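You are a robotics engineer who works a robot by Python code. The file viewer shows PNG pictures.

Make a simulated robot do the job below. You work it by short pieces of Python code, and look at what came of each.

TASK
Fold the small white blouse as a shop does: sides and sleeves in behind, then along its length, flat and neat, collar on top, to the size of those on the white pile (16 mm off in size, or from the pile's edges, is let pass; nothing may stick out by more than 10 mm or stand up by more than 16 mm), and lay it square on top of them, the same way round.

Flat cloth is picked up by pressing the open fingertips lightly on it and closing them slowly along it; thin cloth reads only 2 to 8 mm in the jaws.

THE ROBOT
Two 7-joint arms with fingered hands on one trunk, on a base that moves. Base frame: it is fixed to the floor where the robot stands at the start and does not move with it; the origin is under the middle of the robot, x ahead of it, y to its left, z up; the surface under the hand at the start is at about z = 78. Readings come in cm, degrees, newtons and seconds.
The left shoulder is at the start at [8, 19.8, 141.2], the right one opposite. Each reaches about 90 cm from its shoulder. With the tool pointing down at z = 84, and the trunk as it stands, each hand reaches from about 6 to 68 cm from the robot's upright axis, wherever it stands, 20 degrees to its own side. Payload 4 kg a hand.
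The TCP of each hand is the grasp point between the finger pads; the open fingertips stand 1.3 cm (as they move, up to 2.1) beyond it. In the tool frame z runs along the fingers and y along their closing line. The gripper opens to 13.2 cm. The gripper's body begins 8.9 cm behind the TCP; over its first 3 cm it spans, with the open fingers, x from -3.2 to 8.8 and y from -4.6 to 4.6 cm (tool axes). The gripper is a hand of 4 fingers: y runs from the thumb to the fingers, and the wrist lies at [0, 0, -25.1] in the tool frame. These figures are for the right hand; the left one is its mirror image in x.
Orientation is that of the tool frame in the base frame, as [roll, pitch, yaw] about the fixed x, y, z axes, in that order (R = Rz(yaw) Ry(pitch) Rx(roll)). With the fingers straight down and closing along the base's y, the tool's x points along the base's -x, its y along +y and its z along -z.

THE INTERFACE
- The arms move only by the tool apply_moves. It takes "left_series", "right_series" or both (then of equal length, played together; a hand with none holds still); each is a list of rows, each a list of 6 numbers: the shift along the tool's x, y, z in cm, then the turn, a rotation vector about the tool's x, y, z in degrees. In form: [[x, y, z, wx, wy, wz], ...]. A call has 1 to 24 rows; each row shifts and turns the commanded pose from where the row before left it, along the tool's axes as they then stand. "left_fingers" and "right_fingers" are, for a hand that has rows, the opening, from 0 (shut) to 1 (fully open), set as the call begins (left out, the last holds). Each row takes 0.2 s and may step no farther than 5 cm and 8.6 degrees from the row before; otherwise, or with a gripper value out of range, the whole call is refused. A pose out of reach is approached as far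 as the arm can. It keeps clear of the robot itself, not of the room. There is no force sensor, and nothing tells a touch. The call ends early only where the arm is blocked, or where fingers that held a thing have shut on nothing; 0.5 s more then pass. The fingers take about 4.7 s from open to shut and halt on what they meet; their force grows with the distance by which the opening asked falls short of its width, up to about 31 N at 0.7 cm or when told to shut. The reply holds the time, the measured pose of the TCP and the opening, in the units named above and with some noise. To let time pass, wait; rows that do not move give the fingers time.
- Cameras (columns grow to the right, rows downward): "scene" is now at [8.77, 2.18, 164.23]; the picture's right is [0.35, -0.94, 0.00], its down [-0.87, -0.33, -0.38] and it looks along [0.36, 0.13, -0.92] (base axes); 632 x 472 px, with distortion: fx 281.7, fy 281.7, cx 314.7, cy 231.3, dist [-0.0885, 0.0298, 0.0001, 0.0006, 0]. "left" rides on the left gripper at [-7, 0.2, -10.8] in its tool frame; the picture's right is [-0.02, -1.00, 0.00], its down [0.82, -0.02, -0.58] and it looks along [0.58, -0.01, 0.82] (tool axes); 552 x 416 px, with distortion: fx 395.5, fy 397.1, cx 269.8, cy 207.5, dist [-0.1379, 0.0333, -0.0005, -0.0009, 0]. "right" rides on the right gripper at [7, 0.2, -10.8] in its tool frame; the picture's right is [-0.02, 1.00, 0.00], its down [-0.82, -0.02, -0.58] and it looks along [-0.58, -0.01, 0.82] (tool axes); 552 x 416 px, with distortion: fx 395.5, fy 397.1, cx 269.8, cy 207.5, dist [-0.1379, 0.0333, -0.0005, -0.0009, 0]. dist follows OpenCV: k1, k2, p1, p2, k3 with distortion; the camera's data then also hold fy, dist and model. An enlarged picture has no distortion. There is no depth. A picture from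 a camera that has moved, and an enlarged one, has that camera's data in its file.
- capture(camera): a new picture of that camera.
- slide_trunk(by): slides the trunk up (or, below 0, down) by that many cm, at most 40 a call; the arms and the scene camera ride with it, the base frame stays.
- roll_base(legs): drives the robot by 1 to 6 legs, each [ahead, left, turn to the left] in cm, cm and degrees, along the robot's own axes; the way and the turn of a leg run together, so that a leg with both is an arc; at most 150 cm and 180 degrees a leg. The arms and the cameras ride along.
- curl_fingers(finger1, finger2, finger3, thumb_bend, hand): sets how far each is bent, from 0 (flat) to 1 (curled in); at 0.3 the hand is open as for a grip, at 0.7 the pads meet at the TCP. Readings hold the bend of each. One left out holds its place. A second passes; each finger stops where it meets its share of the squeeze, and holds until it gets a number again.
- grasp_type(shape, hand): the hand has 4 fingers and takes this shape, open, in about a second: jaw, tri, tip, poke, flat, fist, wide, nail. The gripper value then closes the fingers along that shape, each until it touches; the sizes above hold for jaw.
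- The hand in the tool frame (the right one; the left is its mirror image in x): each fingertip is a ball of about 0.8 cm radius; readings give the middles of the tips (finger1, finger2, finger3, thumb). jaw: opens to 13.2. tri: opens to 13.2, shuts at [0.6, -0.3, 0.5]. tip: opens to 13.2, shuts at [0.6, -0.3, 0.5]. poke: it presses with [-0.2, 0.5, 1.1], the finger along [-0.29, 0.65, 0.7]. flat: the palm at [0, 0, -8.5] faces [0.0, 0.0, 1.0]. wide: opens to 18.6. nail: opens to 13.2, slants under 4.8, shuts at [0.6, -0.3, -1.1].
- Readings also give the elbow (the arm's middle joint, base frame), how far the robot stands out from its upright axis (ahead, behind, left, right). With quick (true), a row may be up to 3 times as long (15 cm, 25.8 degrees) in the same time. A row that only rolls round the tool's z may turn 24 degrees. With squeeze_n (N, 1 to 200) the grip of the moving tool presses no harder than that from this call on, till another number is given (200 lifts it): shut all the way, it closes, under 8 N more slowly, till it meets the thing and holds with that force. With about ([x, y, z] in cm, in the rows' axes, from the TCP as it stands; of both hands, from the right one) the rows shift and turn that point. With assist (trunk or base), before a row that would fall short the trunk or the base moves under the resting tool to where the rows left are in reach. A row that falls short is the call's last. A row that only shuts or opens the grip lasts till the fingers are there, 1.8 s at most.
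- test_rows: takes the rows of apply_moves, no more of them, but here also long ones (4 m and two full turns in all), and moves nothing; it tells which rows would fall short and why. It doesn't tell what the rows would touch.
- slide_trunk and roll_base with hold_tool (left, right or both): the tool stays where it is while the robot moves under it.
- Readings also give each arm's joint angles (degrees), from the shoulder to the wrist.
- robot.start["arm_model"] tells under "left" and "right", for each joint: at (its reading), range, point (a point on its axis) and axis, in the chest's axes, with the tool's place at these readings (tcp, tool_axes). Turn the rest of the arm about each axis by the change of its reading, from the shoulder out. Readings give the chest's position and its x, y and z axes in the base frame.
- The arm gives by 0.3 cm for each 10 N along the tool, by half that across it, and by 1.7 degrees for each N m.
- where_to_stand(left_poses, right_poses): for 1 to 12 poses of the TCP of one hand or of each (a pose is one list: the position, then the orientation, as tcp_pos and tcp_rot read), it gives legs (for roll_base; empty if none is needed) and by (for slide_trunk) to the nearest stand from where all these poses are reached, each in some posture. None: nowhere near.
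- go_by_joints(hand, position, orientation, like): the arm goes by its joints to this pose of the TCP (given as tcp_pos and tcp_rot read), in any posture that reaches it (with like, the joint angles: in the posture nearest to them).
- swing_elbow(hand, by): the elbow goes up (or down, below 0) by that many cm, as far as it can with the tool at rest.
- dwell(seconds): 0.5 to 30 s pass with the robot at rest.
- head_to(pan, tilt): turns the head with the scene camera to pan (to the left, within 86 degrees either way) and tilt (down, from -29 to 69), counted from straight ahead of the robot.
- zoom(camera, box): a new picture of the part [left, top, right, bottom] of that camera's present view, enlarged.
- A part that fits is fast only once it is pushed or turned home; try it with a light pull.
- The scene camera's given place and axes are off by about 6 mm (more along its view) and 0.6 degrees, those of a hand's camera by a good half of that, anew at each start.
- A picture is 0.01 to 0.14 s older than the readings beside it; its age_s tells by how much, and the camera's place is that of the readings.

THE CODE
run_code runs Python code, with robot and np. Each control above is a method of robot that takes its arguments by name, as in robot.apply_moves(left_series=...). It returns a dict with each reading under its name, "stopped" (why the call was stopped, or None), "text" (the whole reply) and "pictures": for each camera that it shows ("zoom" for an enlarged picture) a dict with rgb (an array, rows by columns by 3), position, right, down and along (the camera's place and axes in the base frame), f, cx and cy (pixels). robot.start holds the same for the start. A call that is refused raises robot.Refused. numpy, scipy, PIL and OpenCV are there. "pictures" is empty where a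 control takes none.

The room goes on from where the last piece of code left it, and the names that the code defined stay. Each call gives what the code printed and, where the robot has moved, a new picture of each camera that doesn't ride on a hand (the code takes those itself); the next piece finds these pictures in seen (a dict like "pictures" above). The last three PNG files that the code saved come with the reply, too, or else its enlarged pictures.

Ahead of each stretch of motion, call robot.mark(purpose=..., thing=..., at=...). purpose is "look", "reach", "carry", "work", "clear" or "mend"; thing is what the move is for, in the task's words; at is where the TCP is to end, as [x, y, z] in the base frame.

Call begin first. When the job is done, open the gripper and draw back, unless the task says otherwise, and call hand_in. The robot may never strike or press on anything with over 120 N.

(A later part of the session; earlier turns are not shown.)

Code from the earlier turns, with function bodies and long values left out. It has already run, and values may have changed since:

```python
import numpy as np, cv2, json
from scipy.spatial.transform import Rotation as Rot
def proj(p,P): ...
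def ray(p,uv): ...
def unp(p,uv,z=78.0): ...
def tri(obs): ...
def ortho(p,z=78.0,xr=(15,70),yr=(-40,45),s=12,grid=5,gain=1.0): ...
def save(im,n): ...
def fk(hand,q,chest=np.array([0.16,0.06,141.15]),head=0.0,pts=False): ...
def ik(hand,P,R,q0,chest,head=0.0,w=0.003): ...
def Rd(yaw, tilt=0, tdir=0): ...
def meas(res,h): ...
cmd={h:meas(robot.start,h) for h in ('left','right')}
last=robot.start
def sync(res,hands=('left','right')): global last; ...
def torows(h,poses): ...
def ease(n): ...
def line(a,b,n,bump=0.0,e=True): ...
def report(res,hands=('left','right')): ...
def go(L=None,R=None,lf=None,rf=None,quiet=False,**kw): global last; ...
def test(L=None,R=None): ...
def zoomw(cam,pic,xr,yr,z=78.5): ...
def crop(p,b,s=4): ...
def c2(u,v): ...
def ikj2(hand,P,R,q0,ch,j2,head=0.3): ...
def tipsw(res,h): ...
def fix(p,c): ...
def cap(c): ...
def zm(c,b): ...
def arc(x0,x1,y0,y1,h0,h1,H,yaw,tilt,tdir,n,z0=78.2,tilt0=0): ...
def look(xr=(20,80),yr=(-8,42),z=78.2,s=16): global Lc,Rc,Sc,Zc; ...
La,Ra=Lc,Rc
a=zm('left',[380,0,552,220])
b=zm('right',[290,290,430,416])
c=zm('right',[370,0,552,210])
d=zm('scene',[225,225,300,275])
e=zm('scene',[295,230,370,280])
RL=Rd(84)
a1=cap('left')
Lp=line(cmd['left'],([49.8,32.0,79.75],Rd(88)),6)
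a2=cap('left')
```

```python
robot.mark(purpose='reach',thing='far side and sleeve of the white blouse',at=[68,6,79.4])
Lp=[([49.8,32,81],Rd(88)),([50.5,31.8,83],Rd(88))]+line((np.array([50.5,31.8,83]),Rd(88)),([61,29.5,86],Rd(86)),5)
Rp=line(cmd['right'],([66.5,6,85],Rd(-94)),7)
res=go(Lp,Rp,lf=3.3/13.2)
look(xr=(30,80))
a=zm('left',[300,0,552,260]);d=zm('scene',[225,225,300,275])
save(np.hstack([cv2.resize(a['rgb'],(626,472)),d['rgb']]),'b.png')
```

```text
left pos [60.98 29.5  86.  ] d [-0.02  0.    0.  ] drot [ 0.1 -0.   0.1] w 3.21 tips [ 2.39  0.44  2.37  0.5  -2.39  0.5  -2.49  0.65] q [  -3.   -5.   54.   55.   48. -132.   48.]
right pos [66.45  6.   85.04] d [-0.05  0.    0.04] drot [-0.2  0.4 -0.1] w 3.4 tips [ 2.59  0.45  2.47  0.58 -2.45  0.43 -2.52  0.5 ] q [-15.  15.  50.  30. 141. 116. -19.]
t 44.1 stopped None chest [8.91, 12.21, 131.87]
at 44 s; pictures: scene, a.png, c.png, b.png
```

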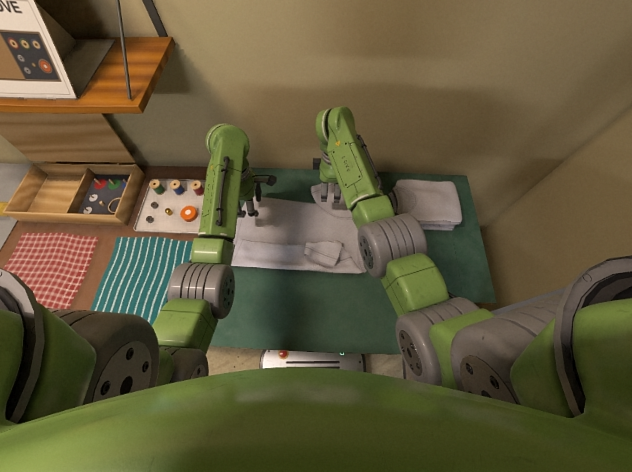

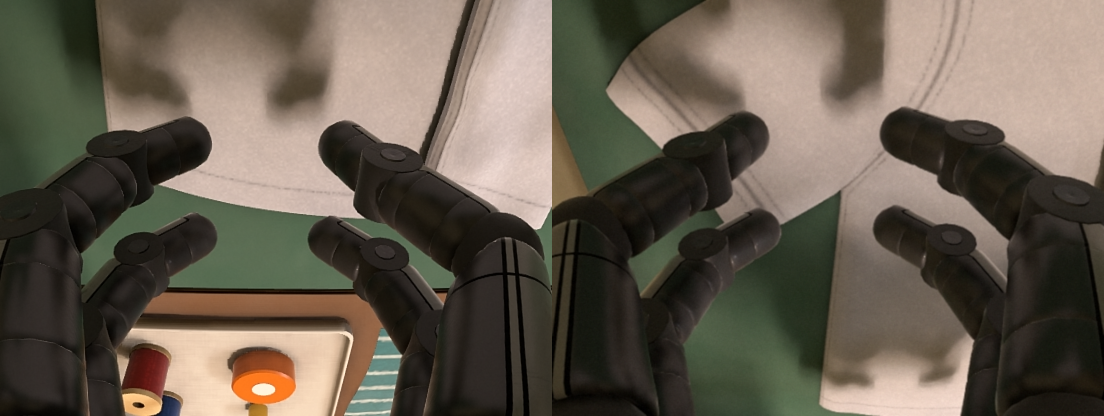

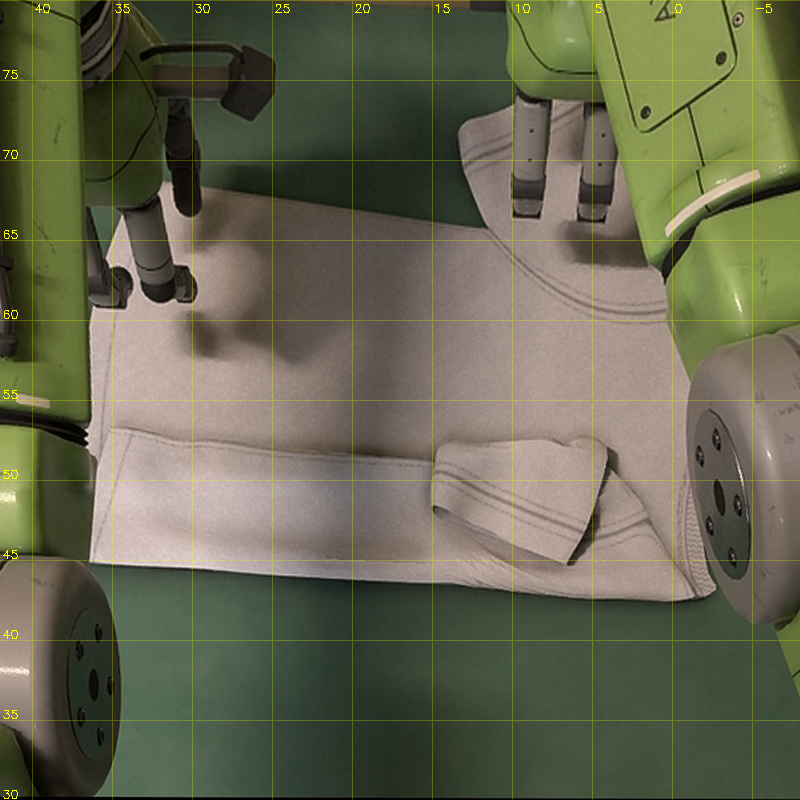

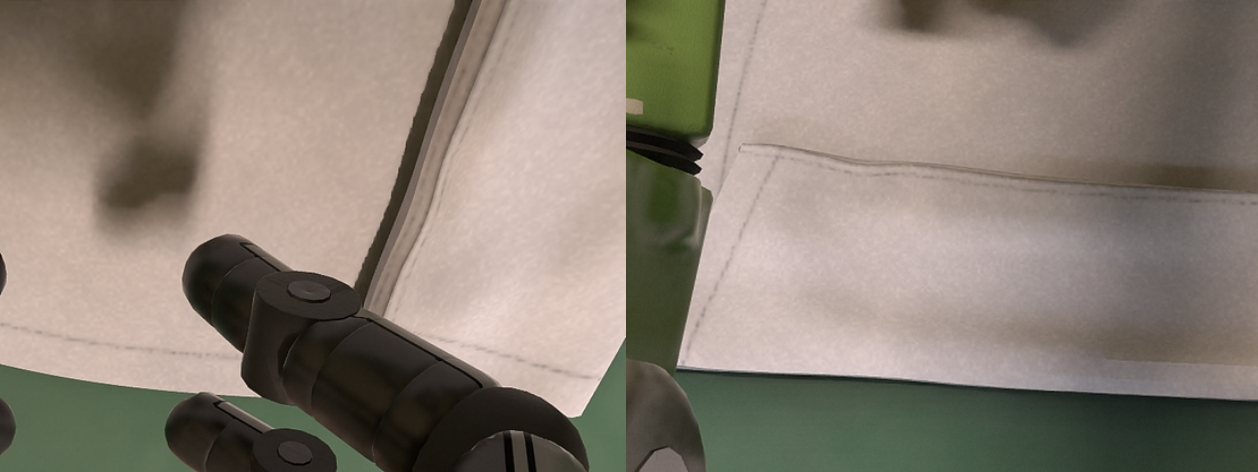

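```python
a=zm('left',[400,90,500,170]);b=zm('left',[460,170,552,240]);c=zm('right',[215,170,320,250]);d=zm('right',[40,50,140,150])
save(np.vstack([np.hstack([a['rgb'],b['rgb']]),np.hstack([c['rgb'],d['rgb']])]),'b.png')
save(np.hstack([ortho(Lc,z=78.3,xr=(42,76),yr=(22,40),s=20,grid=2),ortho(Rc,z=78.3,xr=(44,78),yr=(0,36),s=20,grid=2)]),'c.png')
```

```text
at 44 s; pictures: b.png, c.png
```

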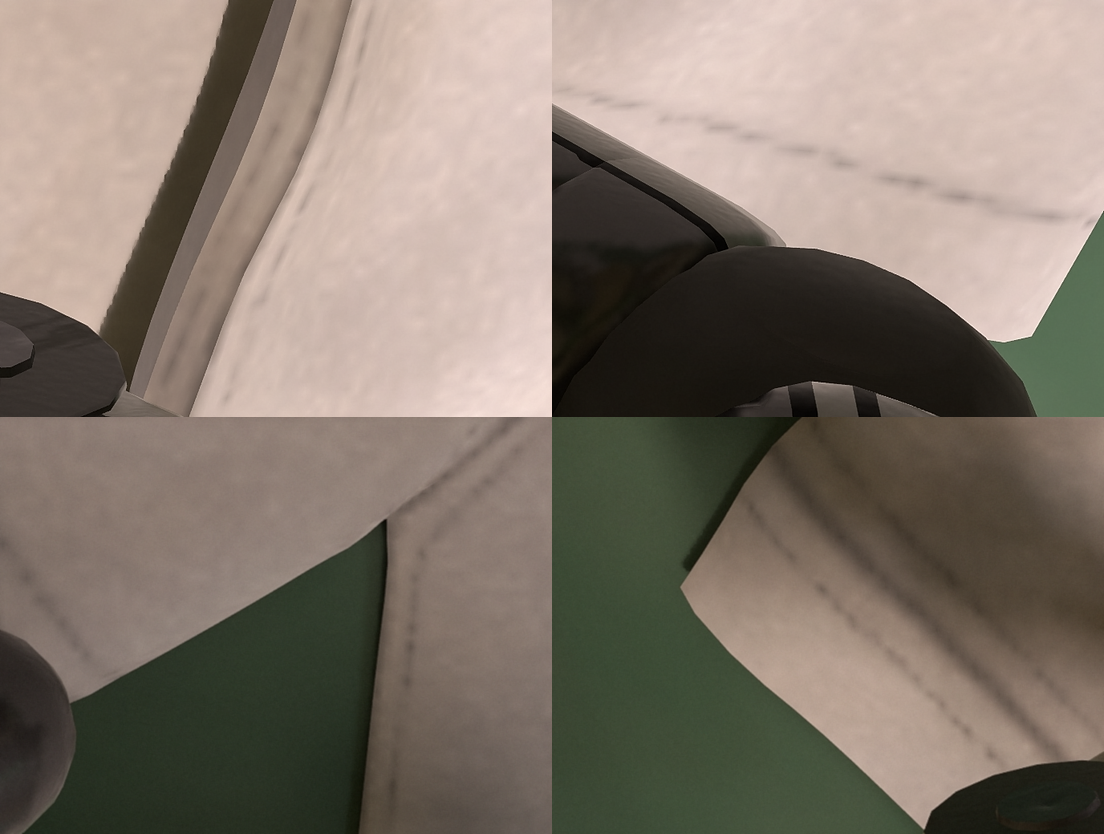

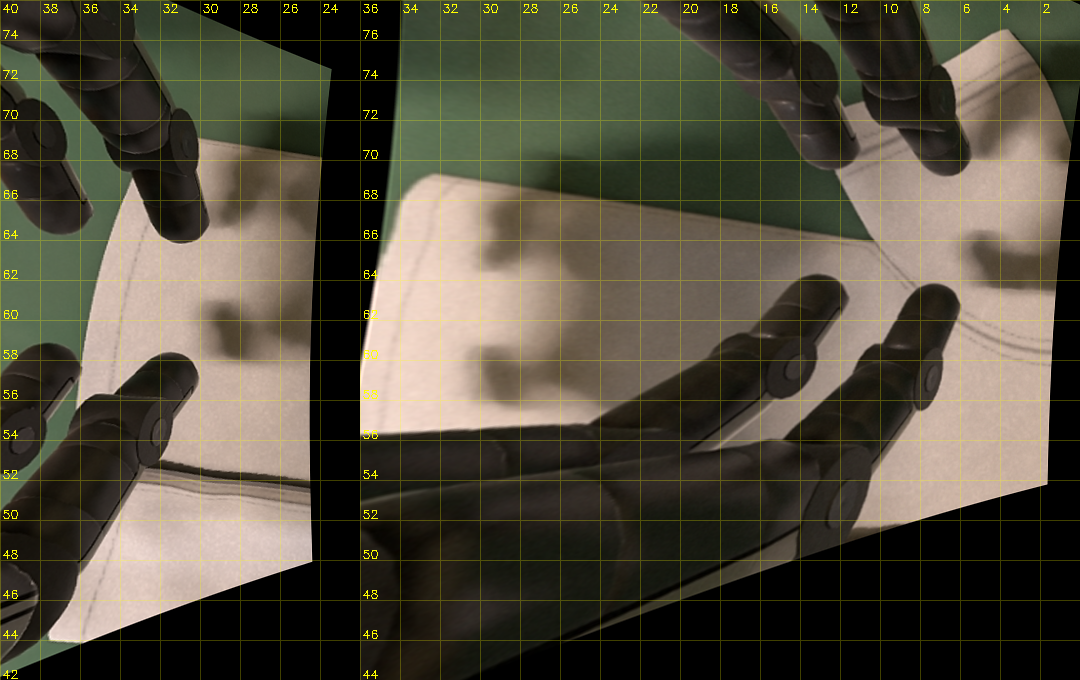

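```python
RL,RR=Rd(82),Rd(-94)
Lp=line(cmd['left'],([66.0,28.3,81.5],RL),5,e=False)+[([66.0,28.3,80.3],RL),([66.0,28.3,79.7],RL),([66.0,28.3,79.42],RL)]
Rp=line(cmd['right'],([69.7,5.7,81.5],RR),5,e=False)+[([69.7,5.7,80.3],RR),([69.7,5.7,79.7],RR),([69.7,5.7,79.42],RR)]
res=go(Lp,Rp)
b1=np.hstack([cap('left')['rgb'],cap('right')['rgb']])
save(b1,'b.png')
```

```text
left pos [65.91 28.25 79.59] d [-0.09 -0.05  0.17] drot [ 0.1 -0.1 -0. ] w 3.21 tips [ 2.39  0.44  2.37  0.5  -2.39  0.5  -2.41  0.49] q [  -4.   13.   35.   45.   37. -113.   34.]
right pos [69.66  5.69 79.56] d [-0.04 -0.01  0.14] drot [ 0.3 -0.1 -0. ] w 3.39 tips [ 2.59  0.45  2.47  0.58 -2.45  0.43 -2.52  0.5 ] q [-14.  30.  30.  24. 149. 100. -13.]
t 46.2 stopped None chest [8.79, 12.2, 131.88]
at 46 s; pictures: scene, b.png
```

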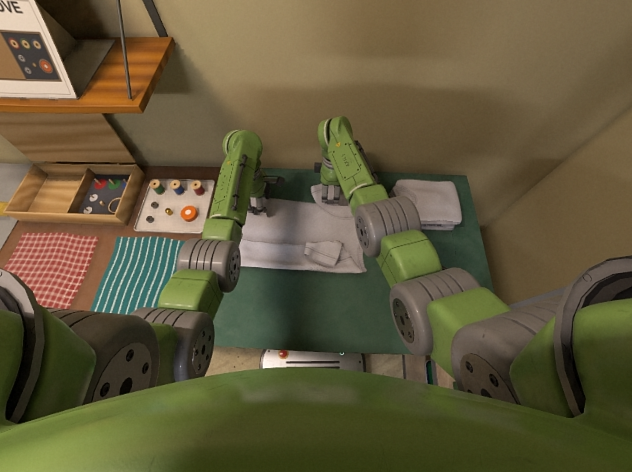

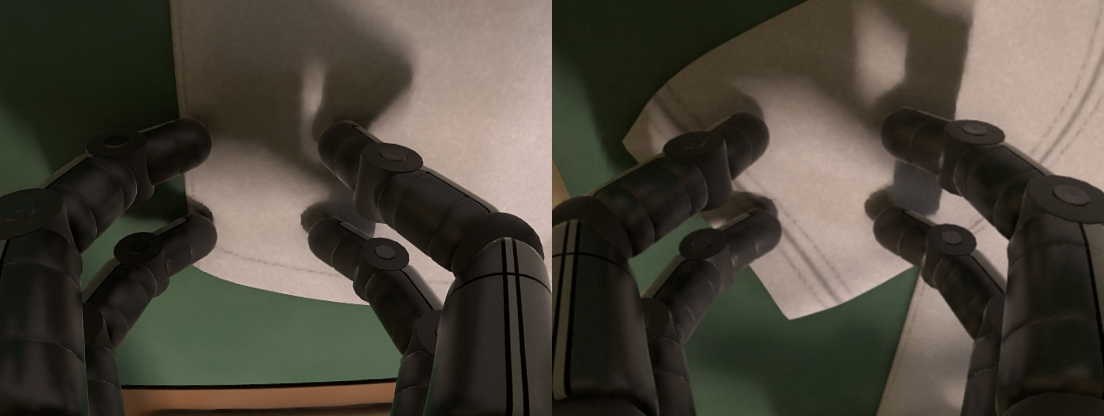

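```python
sh=[0.65,1.05,1.3,1.35,1.35,1.35]
Lp=[([66.0-0.99*s_,28.3+0.14*s_,79.42],RL) for s_ in sh]; Rp=[([69.7-s_,5.7+0.07*s_,79.42],RR) for s_ in sh]
res=go(Lp,Rp,lf=0,rf=0)
b1=np.hstack([cap('left')['rgb'],cap('right')['rgb']]);save(b1,'b.png')
tp=lambda h:np.array(last[h+'_fingertips'])[:,1]
gap=lambda h:(tp(h)[0]-tp(h)[3],tp(h)[1]-tp(h)[2])
print(gap('left'),gap('right'))
robot.mark(purpose='work',thing='fold the far side and sleeve of the white blouse in',at=[50,7,81.8])
LA=arc(64.66,54.2,28.5,29.2,1.0,2.5,4.6,82,25,0,16); RA=arc(68.35,50.2,5.8,7.0,1.0,3.2,8.8,-94,0,0,16)
LA=[(p,Rot.from_euler('z',7*t,degrees=True).as_matrix()@r_) for (p,r_),t in zip(LA,ease(16))]
test(LA,RA)
if min(max(gap('left')),max(gap('right')))>1.2:
    res=go(LA,RA)
look(xr=(35,75))
```

```text
left pos [64.63 28.45 79.71] d [-0.03 -0.04  0.29] drot [ 0.1 -0.2  0.1] w 0.0 tips [ 1.23  0.56  0.86  0.7  -0.93  0.71 -1.06  0.65] q [  -4.    9.   38.   48.   38. -115.   34.]
right pos [68.33  5.79 79.65] d [-0.02 -0.    0.23] drot [ 0.2 -0.1 -0. ] w 0.0 tips [ 1.1   0.59  0.71  0.55 -0.95  0.48 -0.56  0.62] q [-14.  24.  34.  27. 148. 103. -14.]
t 47.9 stopped None chest [8.74, 12.19, 131.88]
(np.float64(2.29), np.float64(1.79)) (np.float64(1.6600000000000001), np.float64(1.66))
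every row is in reach
left fingertips at the last pose, as now bent (base frame): [[55.3, 27.3, 81.1], [55.0, 31.0, 81.0], [53.4, 31.0, 80.3], [53.3, 27.4, 80.1]]
right fingertips at the last pose, as now bent (base frame): [[48.9, 5.2, 81.3], [49.5, 8.8, 81.4], [51.2, 8.7, 81.4], [50.5, 5.1, 81.3]]
left pos [53.88 29.12 81.24] d [-0.11 -0.08  0.09] drot [-0.2  0.2 -0.2] w 0.0 tips [ 0.94  0.54  0.48  0.49 -0.79  0.65 -0.63  0.32] q [ -8. -33.  40.  94.  21. -92.  35.]
right pos [50.08  7.01 81.91] d [-0.12  0.01  0.01] drot [ 0.3 -0.   0. ] w 0.0 tips [ 0.98  0.42  0.45  0.62 -0.89  0.65 -0.4   0.56] q [-24. -28.  68.  57. 139. 120. -14.]
t 51.4 stopped None chest [8.61, 12.2, 132.03]
at 53 s; pictures: scene, b.png, a.png, c.png
```

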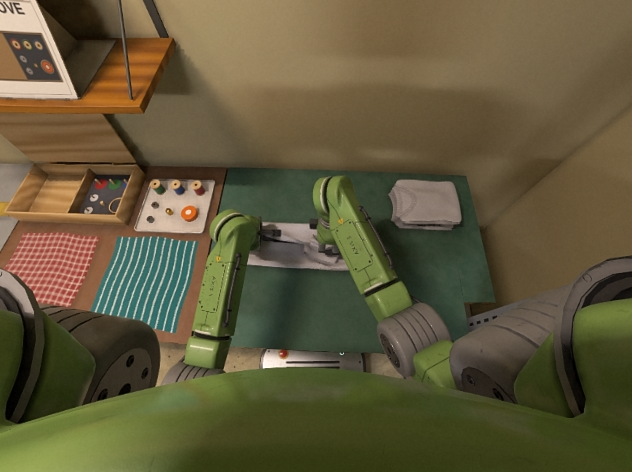

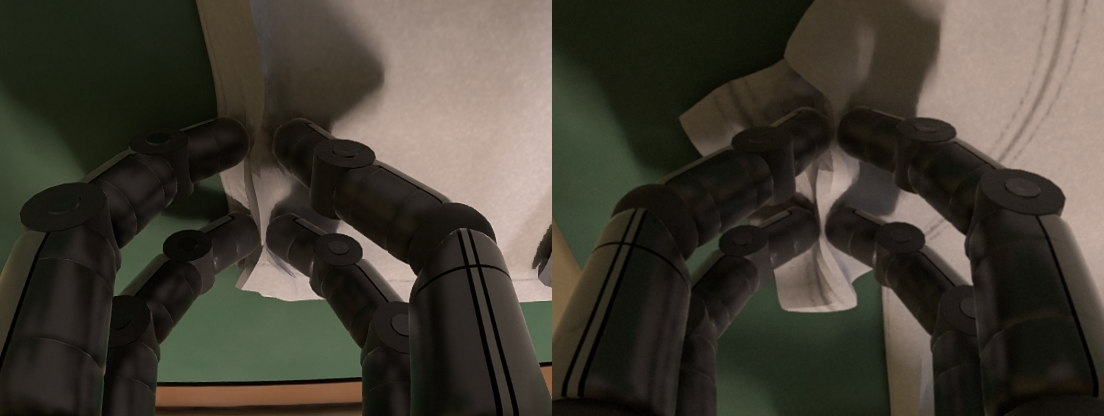

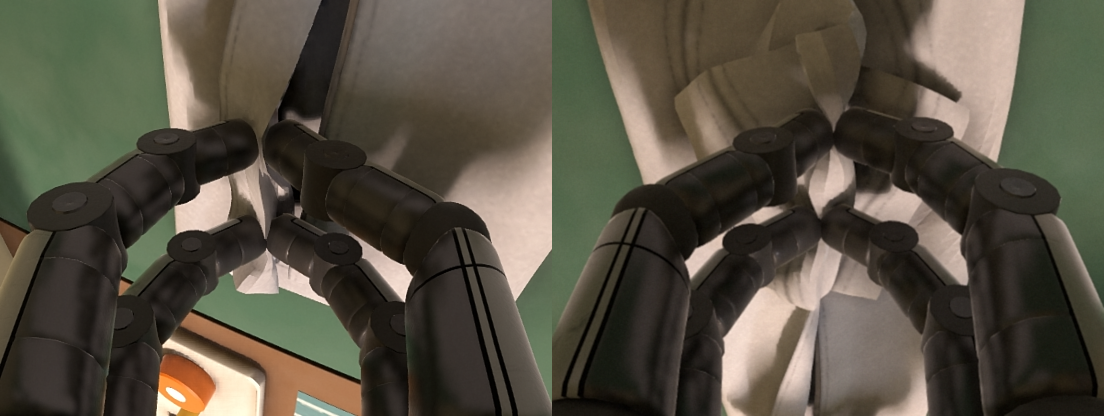

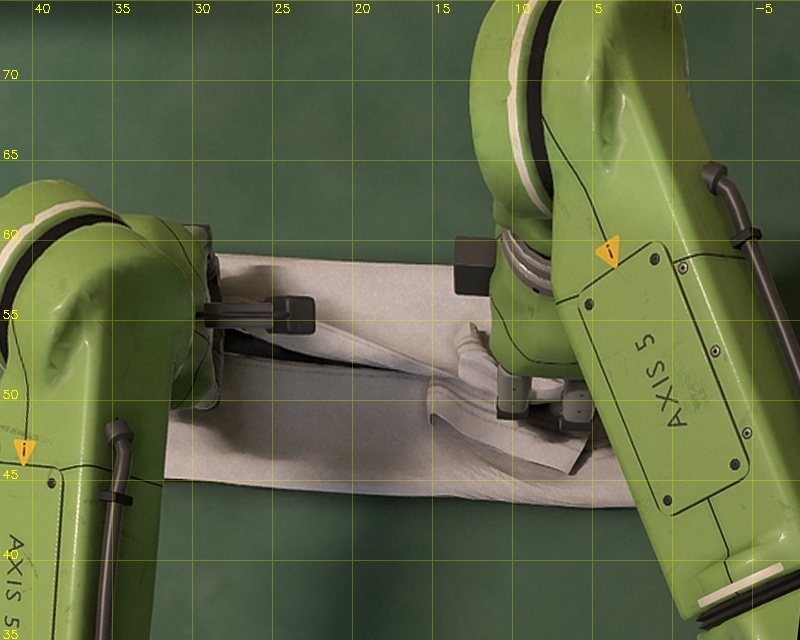

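```python
for zz in (78.8,79.3):
    print(zz,'L far',[unp(Lc,p,zz)[:2] for p in [(160,5),(167,110),(175,220)]],'R far',[unp(Rc,p,zz)[:2] for p in [(37,5),(62,100),(87,185)]],'R near',[unp(Rc,p,zz)[:2] for p in [(472,5),(462,90),(446,170)]], 'L near',unp(Lc,(530,310),zz)[:2])
save(np.hstack([ortho(Lc,z=79,xr=(40,64),yr=(20,40),s=22,grid=2),ortho(Rc,z=79,xr=(40,64),yr=(0,26),s=22,grid=2)]),'b.png')
```

```text
78.8 L far [array([58.92, 23.89]), array([59.33, 27.91]), array([60.  , 33.87])] R far [array([57.58,  0.76]), array([57.9 ,  4.16]), array([58.24,  7.97])] R near [array([42.91,  2.21]), array([42.84,  5.21]), array([42.95,  8.66])] L near [44.16 32.82]
79.3 L far [array([58.52, 23.79]), array([58.9 , 27.63]), array([59.55, 33.34])] R far [array([57.29,  0.73]), array([57.61,  4.01]), array([57.93,  7.68])] R near [array([43.15,  2.12]), array([43.07,  5.02]), array([43.18,  8.35])] L near [44.39 32.33]
at 53 s; pictures: b.png
```

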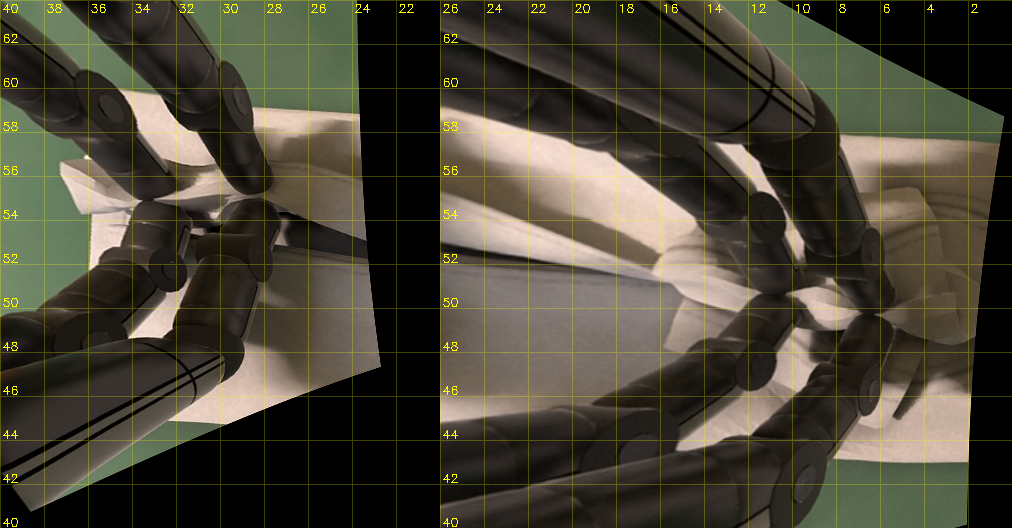

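```python
robot.mark(purpose='clear',thing='far side and sleeve of the white blouse',at=[50.2,7,86])
RR=cmd['right'][1]
Lp=[([53.6,29.2,81.3],Rd(89,20,0)),([53.1,29.2,81.45],Rd(89,15,0)),([52.7,29.2,81.6],Rd(89,10,0)),([52.3,29.2,81.7],Rd(88,5,0)),([51.9,29.2,81.8],Rd(87)),([51.7,29.2,82.5],Rd(86)),([51.7,29.2,84],Rd(86)),([51.7,29.2,85.5],Rd(86))]
Rp=[([50.2,7,z_],RR) for z_ in (81.8,81.8,81.8,82,82.6,83.8,85.2,86.5)]
res=go(Lp,Rp,lf=3.3/13.2,rf=3.3/13.2)
look(xr=(35,75))
save(zm('scene',[235,205,375,285])['rgb'],'b.png')
```

```text
left pos [51.64 29.14 85.53] d [-0.06 -0.06  0.03] drot [ 0.1 -0.  -0. ] w 3.4 tips [ 2.55  0.51  2.49  0.5  -2.44  0.5  -2.49  0.45] q [  -4.  -26.   60.   74.   52. -137.   52.]
right pos [50.14  7.   86.52] d [-0.06  0.    0.02] drot [ 0.3 -0.1 -0. ] w 3.33 tips [ 2.51  0.57  2.53  0.52 -2.49  0.55 -2.46  0.46] q [-23. -31.  76.  58. 134. 129. -19.]
t 54.7 stopped None chest [8.67, 12.2, 132.02]
at 55 s; pictures: scene, a.png, c.png, b.png
```

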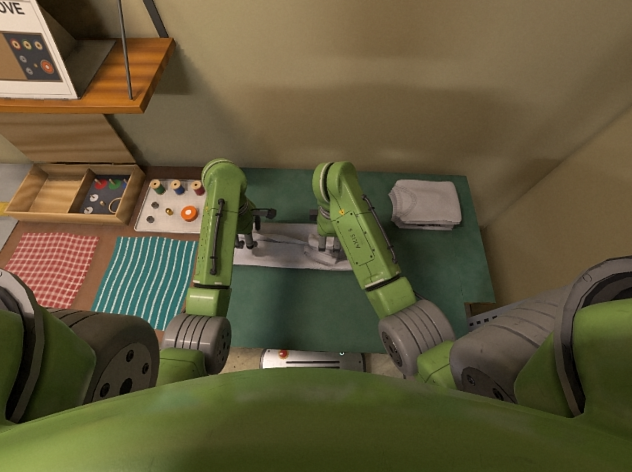

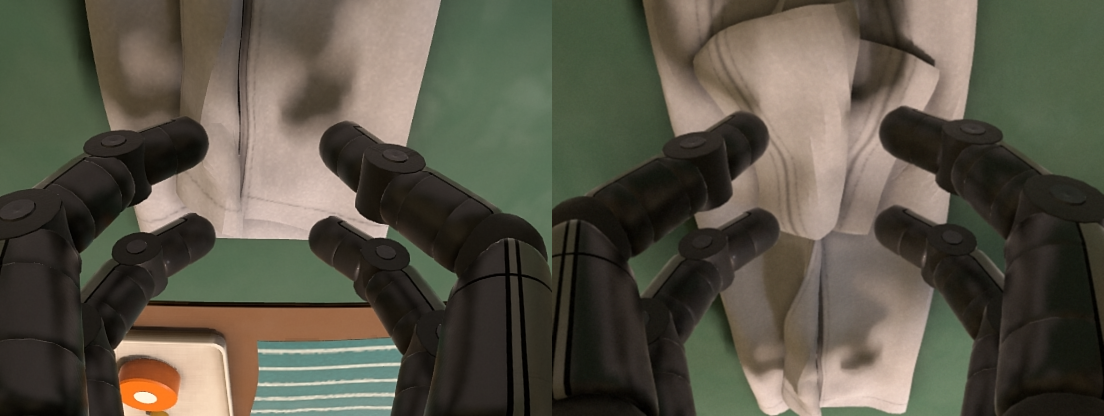

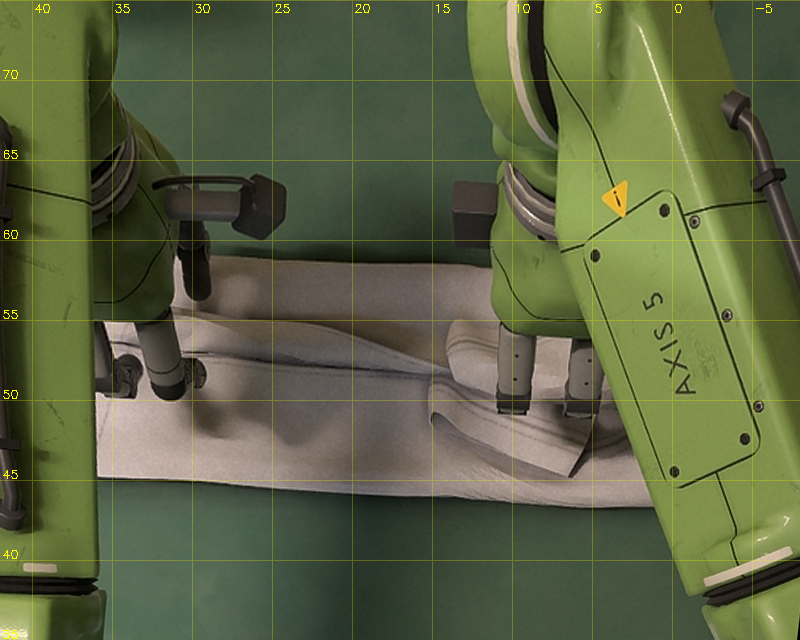

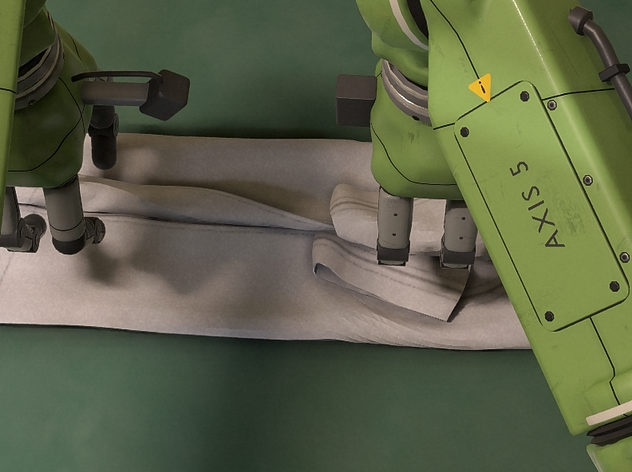

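```python
a=zm('left',[130,90,330,250]);b=zm('right',[170,290,340,416]);c=zm('right',[130,0,400,260]);d=zm('scene',[250,218,330,272])
save(np.hstack([a['rgb'],b['rgb']]),'a.png');save(c['rgb'],'b.png');save(d['rgb'],'c.png')
```

```text
at 55 s; pictures: a.png, b.png, c.png
```

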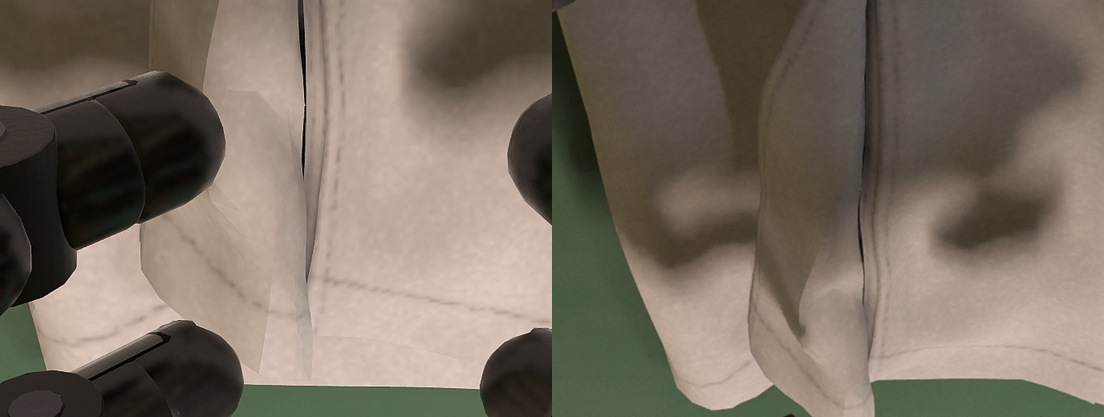

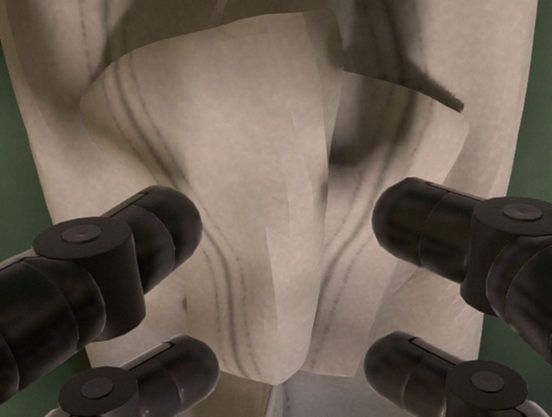

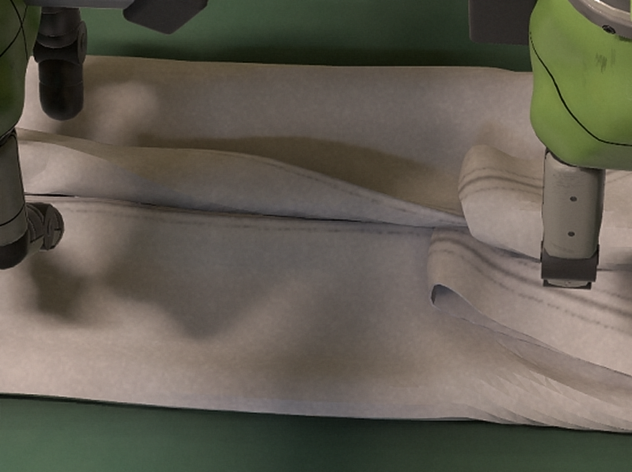

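```python
print('lip corner',tri([(a,(143,268)),(b,(198,345))]))
print('hem at crease',tri([(a,(262,372)),(b,(293,416))]))
print('hem stitch near flap edge',tri([(a,(326,280)),(b,(328,358))]))
print('far fold hem',tri([(Lc,(141,237)),(b,(140,402))]))
def epi(p1,uvs,p2,uv2s):
    # intersect polyline rays: for each point in view 1, find z at which it falls on the polyline in view 2
    out=[];uv2s=np.array(uv2s,float)
    for uv in uvs:
        best=None
        for zz in np.arange(77.5,86,0.02):
            X=unp(p1,uv,zz);q=proj(p2,X)[0]
            dmin=min(np.linalg.norm(q-(s+np.clip((q-s)@(e-s)/((e-s)@(e-s)),0,1)*(e-s))) for s,e in zip(uv2s[:-1],uv2s[1:]))
            if best is None or dmin<best[0]: best=(dmin,X)
        out.append((round(best[0],1),best[1].round(1)))
    return out
print(epi(d,[(30,130),(130,146),(240,153),(320,175),(400,205)],b,[(198,345),(205,240),(208,130),(225,60),(255,10)]))
print('far cuff corner',epi(d,[(470,147),(460,190)],c,[(185,300),(215,372),(275,385)]))
print('near cuff loop',epi(d,[(432,290),(432,235)],c,[(305,372),(355,375),(385,290)]))
```

```text
lip corner (array([56.2 , 32.35, 79.76]), [array([ 1. , -0.1]), array([-0.6,  0.3])])
hem at crease (array([53.84, 34.06, 80.96]), [array([ 7. , -0.6]), array([-4.8,  0.9])])
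hem stitch near flap edge (array([52.63, 32.49, 80.22]), [array([ 1.4, -0. ]), array([-1. ,  0.1])])
far fold hem (array([58.39, 34.84, 80.06]), [array([ 3.4, -0.9]), array([-6.1,  2.9])])
[(np.float64(0.1), array([55.9, 30.8, 77.8])), (np.float64(0.0), array([55.3, 26.9, 77.7])), (np.float64(0.1), array([54.2, 22.4, 79.3])), (np.float64(0.1), array([53. , 19.2, 79.9])), (np.float64(89.2), array([51.1, 16.1, 81.5]))]
far cuff corner [(np.float64(14.1), array([53.8, 13.6, 80.5])), (np.float64(0.1), array([52.2, 14. , 80.3]))]
near cuff loop [(np.float64(0.1), array([48.7, 15. , 79.1])), (np.float64(17.4), array([50.8, 15. , 79.3]))]
at 55 s; pictures: none, as the robot has not moved
```

```python
robot.mark(purpose='work',thing='smooth out the far flap and press the sleeves of the white blouse flat',at=[54,29.5,80])
def pinpose(xpin,y,g,tilt,zb,yaw=86):
    # the +x pair has its ball bottoms at zb over xpin; the other pair is higher by the tilt
    R=Rd(yaw,tilt,180+yaw-90); pin=np.array([0,g/2+0.8,0.5])
    return (np.array([xpin,y,zb+0.8])-R@pin,R)
p0=pinpose(57.8,29.3,1.4,7,78.35)
print(p0[0],[ (p0[0]+p0[1]@np.array([0,s_*1.5,0.5])).round(2) for s_ in (1,-1)])
```

```text
[56.38 29.4  79.83] [array([57.8 , 29.3 , 79.15]), array([54.83, 29.51, 79.52])]
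at 55 s; pictures: none, as the robot has not moved
```

```python
def pp(g,dh,zb=78.35): return pinpose(57.8,29.3,g,np.degrees(np.arcsin(dh/(g+1.6))),zb)
p0=pp(1.4,0.42); up=lambda p,h:(p[0]+np.array([0,0,h]),p[1])
Lp=line(cmd['left'],up(p0,3),4,e=False)+[up(p0,1.6),up(p0,0.6),p0]
r0=(np.array([50.8,11.3,80.3]),Rd(-94))
Rp=line(cmd['right'],up(r0,3.5),4,e=False)+[up(r0,1.8),up(r0,0.7),r0]
res=go(Lp,Rp,lf=1.4/13.2,rf=1.4/13.2)
ims=[np.hstack([cap('left')['rgb'],cap('right')['rgb']])]
for g in (2.6,3.8):
    res=go([pp(g,0.45)],None,lf=g/13.2)
ims.append(np.hstack([cap('left')['rgb'],cap('right')['rgb']]))
save(np.vstack(ims),'a.png')
```

```text
left pos [56.31 29.26 79.92] d [-0.08 -0.14  0.06] drot [-0.  -0.2 -0. ] w 1.24 tips [ 1.56  0.52  1.53  0.61 -1.46  0.51 -1.49  0.65] q [  -4.   -5.   47.   55.   48. -132.   48.]
right pos [50.67 11.26 80.34] d [-0.13 -0.04  0.04] drot [ 0.1 -0.  -0. ] w 1.44 tips [ 1.4   0.45  1.55  0.43 -1.5   0.54 -1.51  0.53] q [-29. -21.  66.  51. 141. 116.  -6.]
t 57.3 stopped None chest [8.7, 12.22, 131.69]
left pos [55.71 29.31 79.93] d [-0.06 -0.13  0.06] drot [ 0.1 -0.1 -0. ] w 2.77 tips [ 2.45  0.51  2.35  0.49 -2.11  0.47 -2.03  0.44] q [  -4.   -8.   47.   58.   48. -131.   48.]
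t 58.3 stopped None chest [8.67, 12.21, 131.69]
left pos [55.07 29.35 79.93] d [-0.09 -0.13  0.06] drot [0.1 0.  0. ] w 4.11 tips [ 3.16  0.54  2.7   0.48 -3.14  0.51 -2.66  0.46] q [  -4.  -11.   48.   61.   47. -130.   47.]
t 59.1 stopped None chest [8.68, 12.21, 131.69]
at 60 s; pictures: scene, a.png
```

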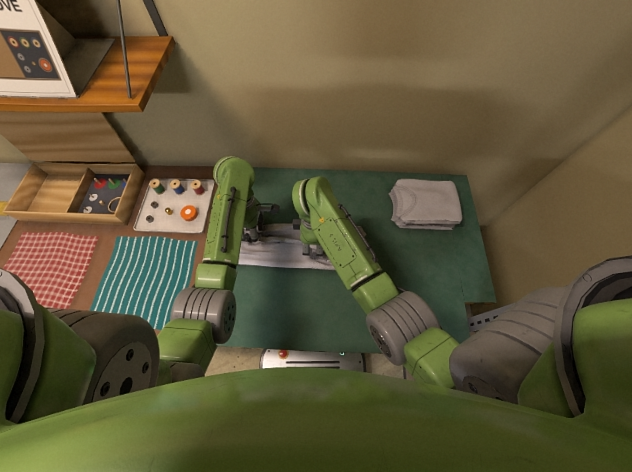

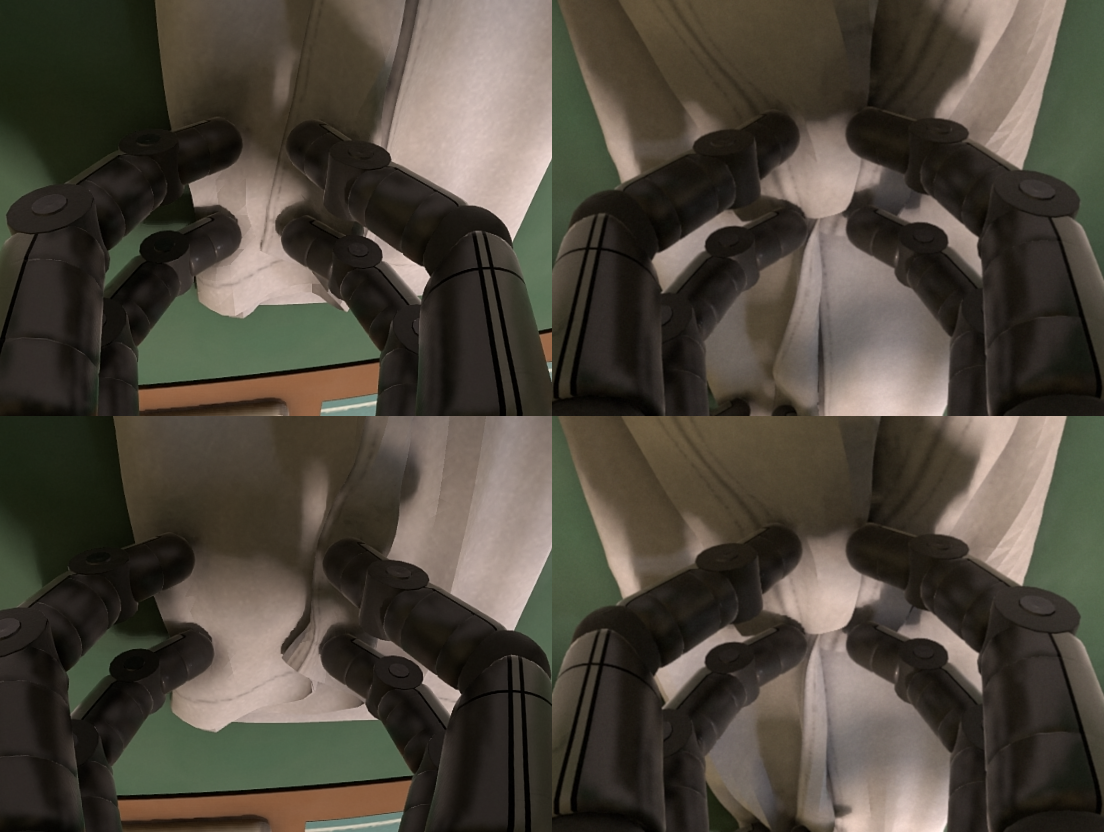

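```python
ims=[]
for g,dh in ((5.0,0.75),(6.3,0.85)):
    res=go([pp(g,dh)],None,lf=g/13.2)
    ims.append(np.hstack([cap('left')['rgb'],cap('right')['rgb']]))
save(np.vstack(ims),'a.png')
save(zm('scene',[235,205,375,285])['rgb'],'b.png')
```

```text
left pos [54.53 29.41 80.08] d [-0.06 -0.11  0.06] drot [-0.  -0.1  0. ] w 5.03 tips [ 3.27  0.54  3.38  0.55 -3.26  0.49 -3.35  0.48] q [  -4.  -11.   49.   60.   48. -132.   48.]
t 62.3 stopped None chest [8.7, 12.22, 131.68]
left pos [53.94 29.47 80.17] d [ 0.  -0.1  0.1] drot [ 0.   0.1 -0. ] w 6.21 tips [ 3.96  0.52  3.98  0.54 -3.9   0.47 -3.8   0.51] q [  -4.  -13.   50.   61.   49. -133.   49.]
t 62.9 stopped None chest [8.67, 12.22, 131.68]
at 63 s; pictures: scene, a.png, b.png
```

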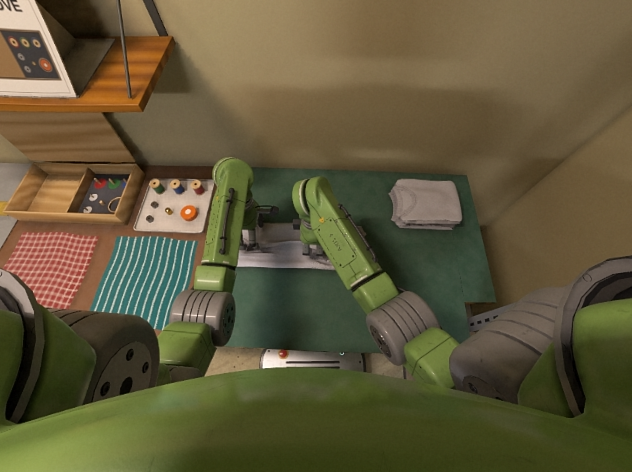

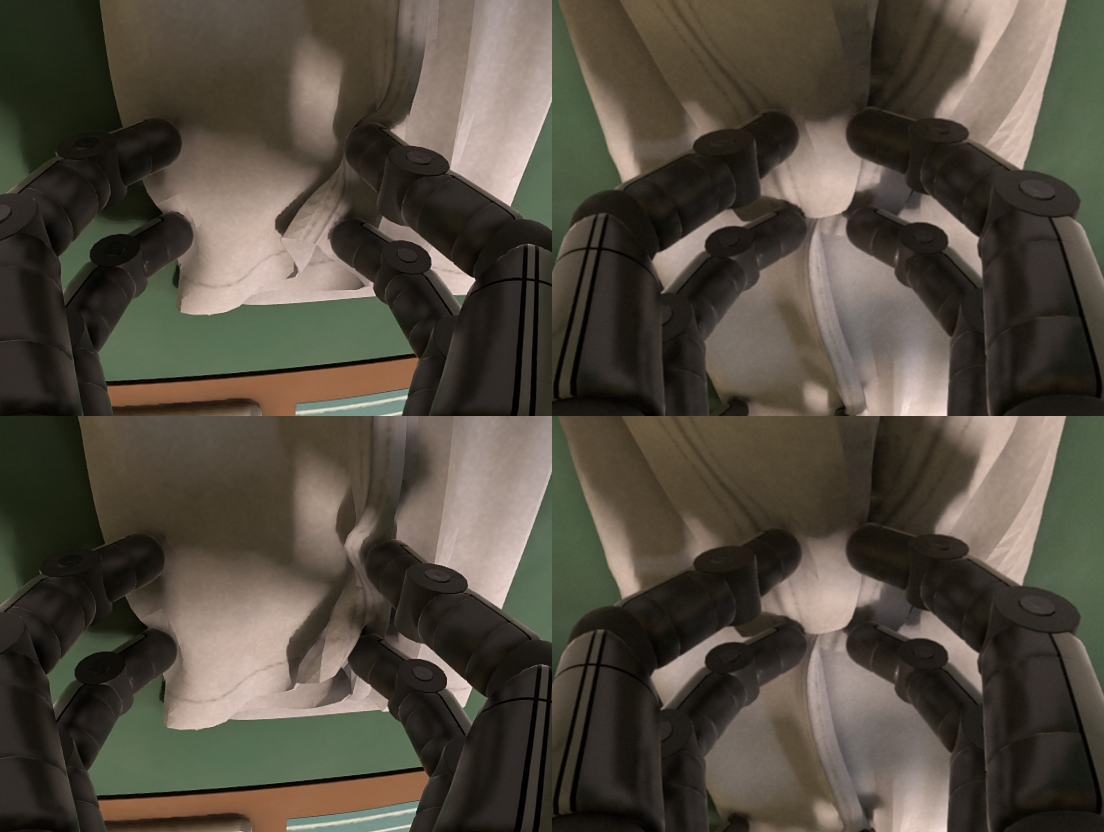

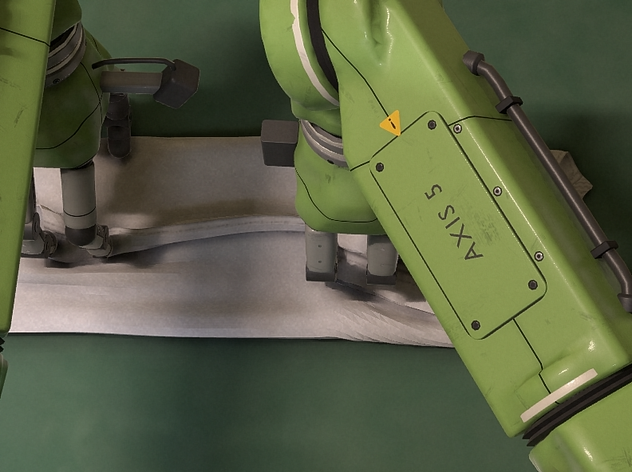

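```python
robot.mark(purpose='clear',thing='far flap and sleeves of the white blouse',at=[52,30,87])
pl=cmd['left']; pr=cmd['right']
Lp=[up(pl,0.8),up(pl,2.2)]+line(up(pl,2.2),([53,30.5,87.5],Rd(86)),5)
Rp=[up(pr,0.8),up(pr,2.2)]+line(up(pr,2.2),([50.5,-2,88],Rd(-94)),5)
res=go(Lp,Rp,rf=3.3/13.2)
look(xr=(35,75))
save(zm('scene',[235,205,375,285])['rgb'],'b.png')
```

```text
left pos [52.97 30.42 87.62] d [-0.03 -0.08  0.12] drot [0.1 0.1 0. ] w 6.26 tips [ 3.96  0.52  3.98  0.54 -3.9   0.47 -3.8   0.51] q [  -2.  -25.   65.   70.   55. -142.   54.]
right pos [50.4  -2.05 87.99] d [-0.1  -0.05 -0.01] drot [ 0.2 -0.   0. ] w 3.35 tips [ 2.38  0.58  2.42  0.55 -2.39  0.48 -2.47  0.42] q [ -9. -40.  85.  59. 133. 130. -34.]
t 64.9 stopped None chest [8.68, 12.18, 131.68]
at 65 s; pictures: scene, a.png, c.png, b.png
```

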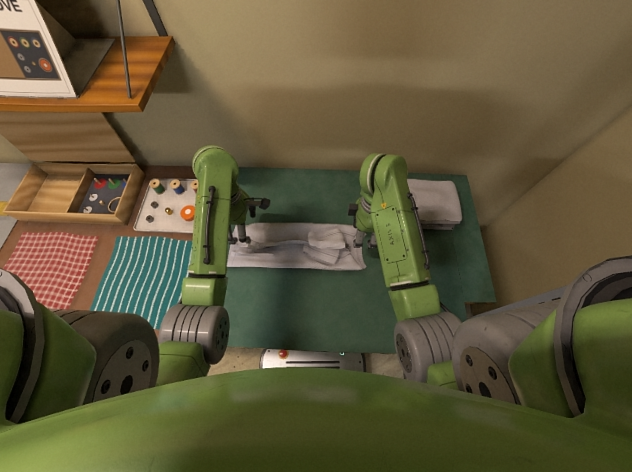

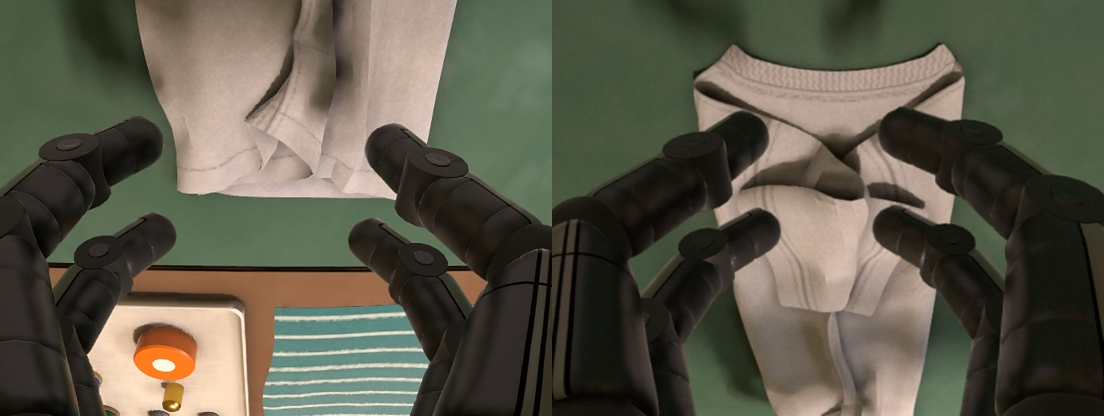

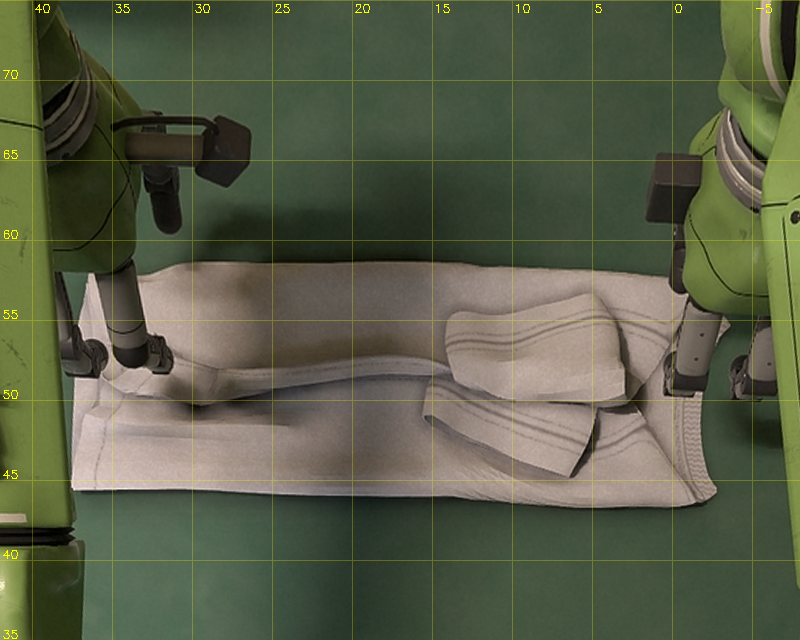

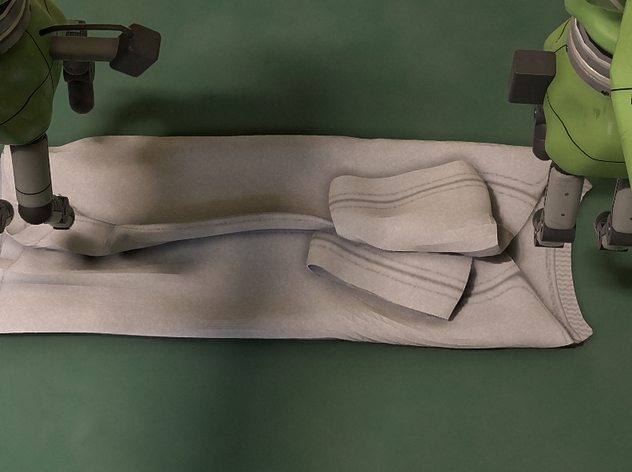

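```python
a=zm('left',[130,0,470,220]);b=zm('right',[130,30,430,330]);c=zm('right',[190,290,390,416]);d=zm('scene',[225,215,305,275]);e=zm('scene',[295,215,375,275])
save(cv2.resize(a['rgb'],None,fx=1.7,fy=1.7,interpolation=cv2.INTER_CUBIC),'a.png');save(np.hstack([b['rgb'],c['rgb']]),'b.png');save(np.hstack([d['rgb'],e['rgb']]),'c.png')
```

```text
at 65 s; pictures: a.png, b.png, c.png
```

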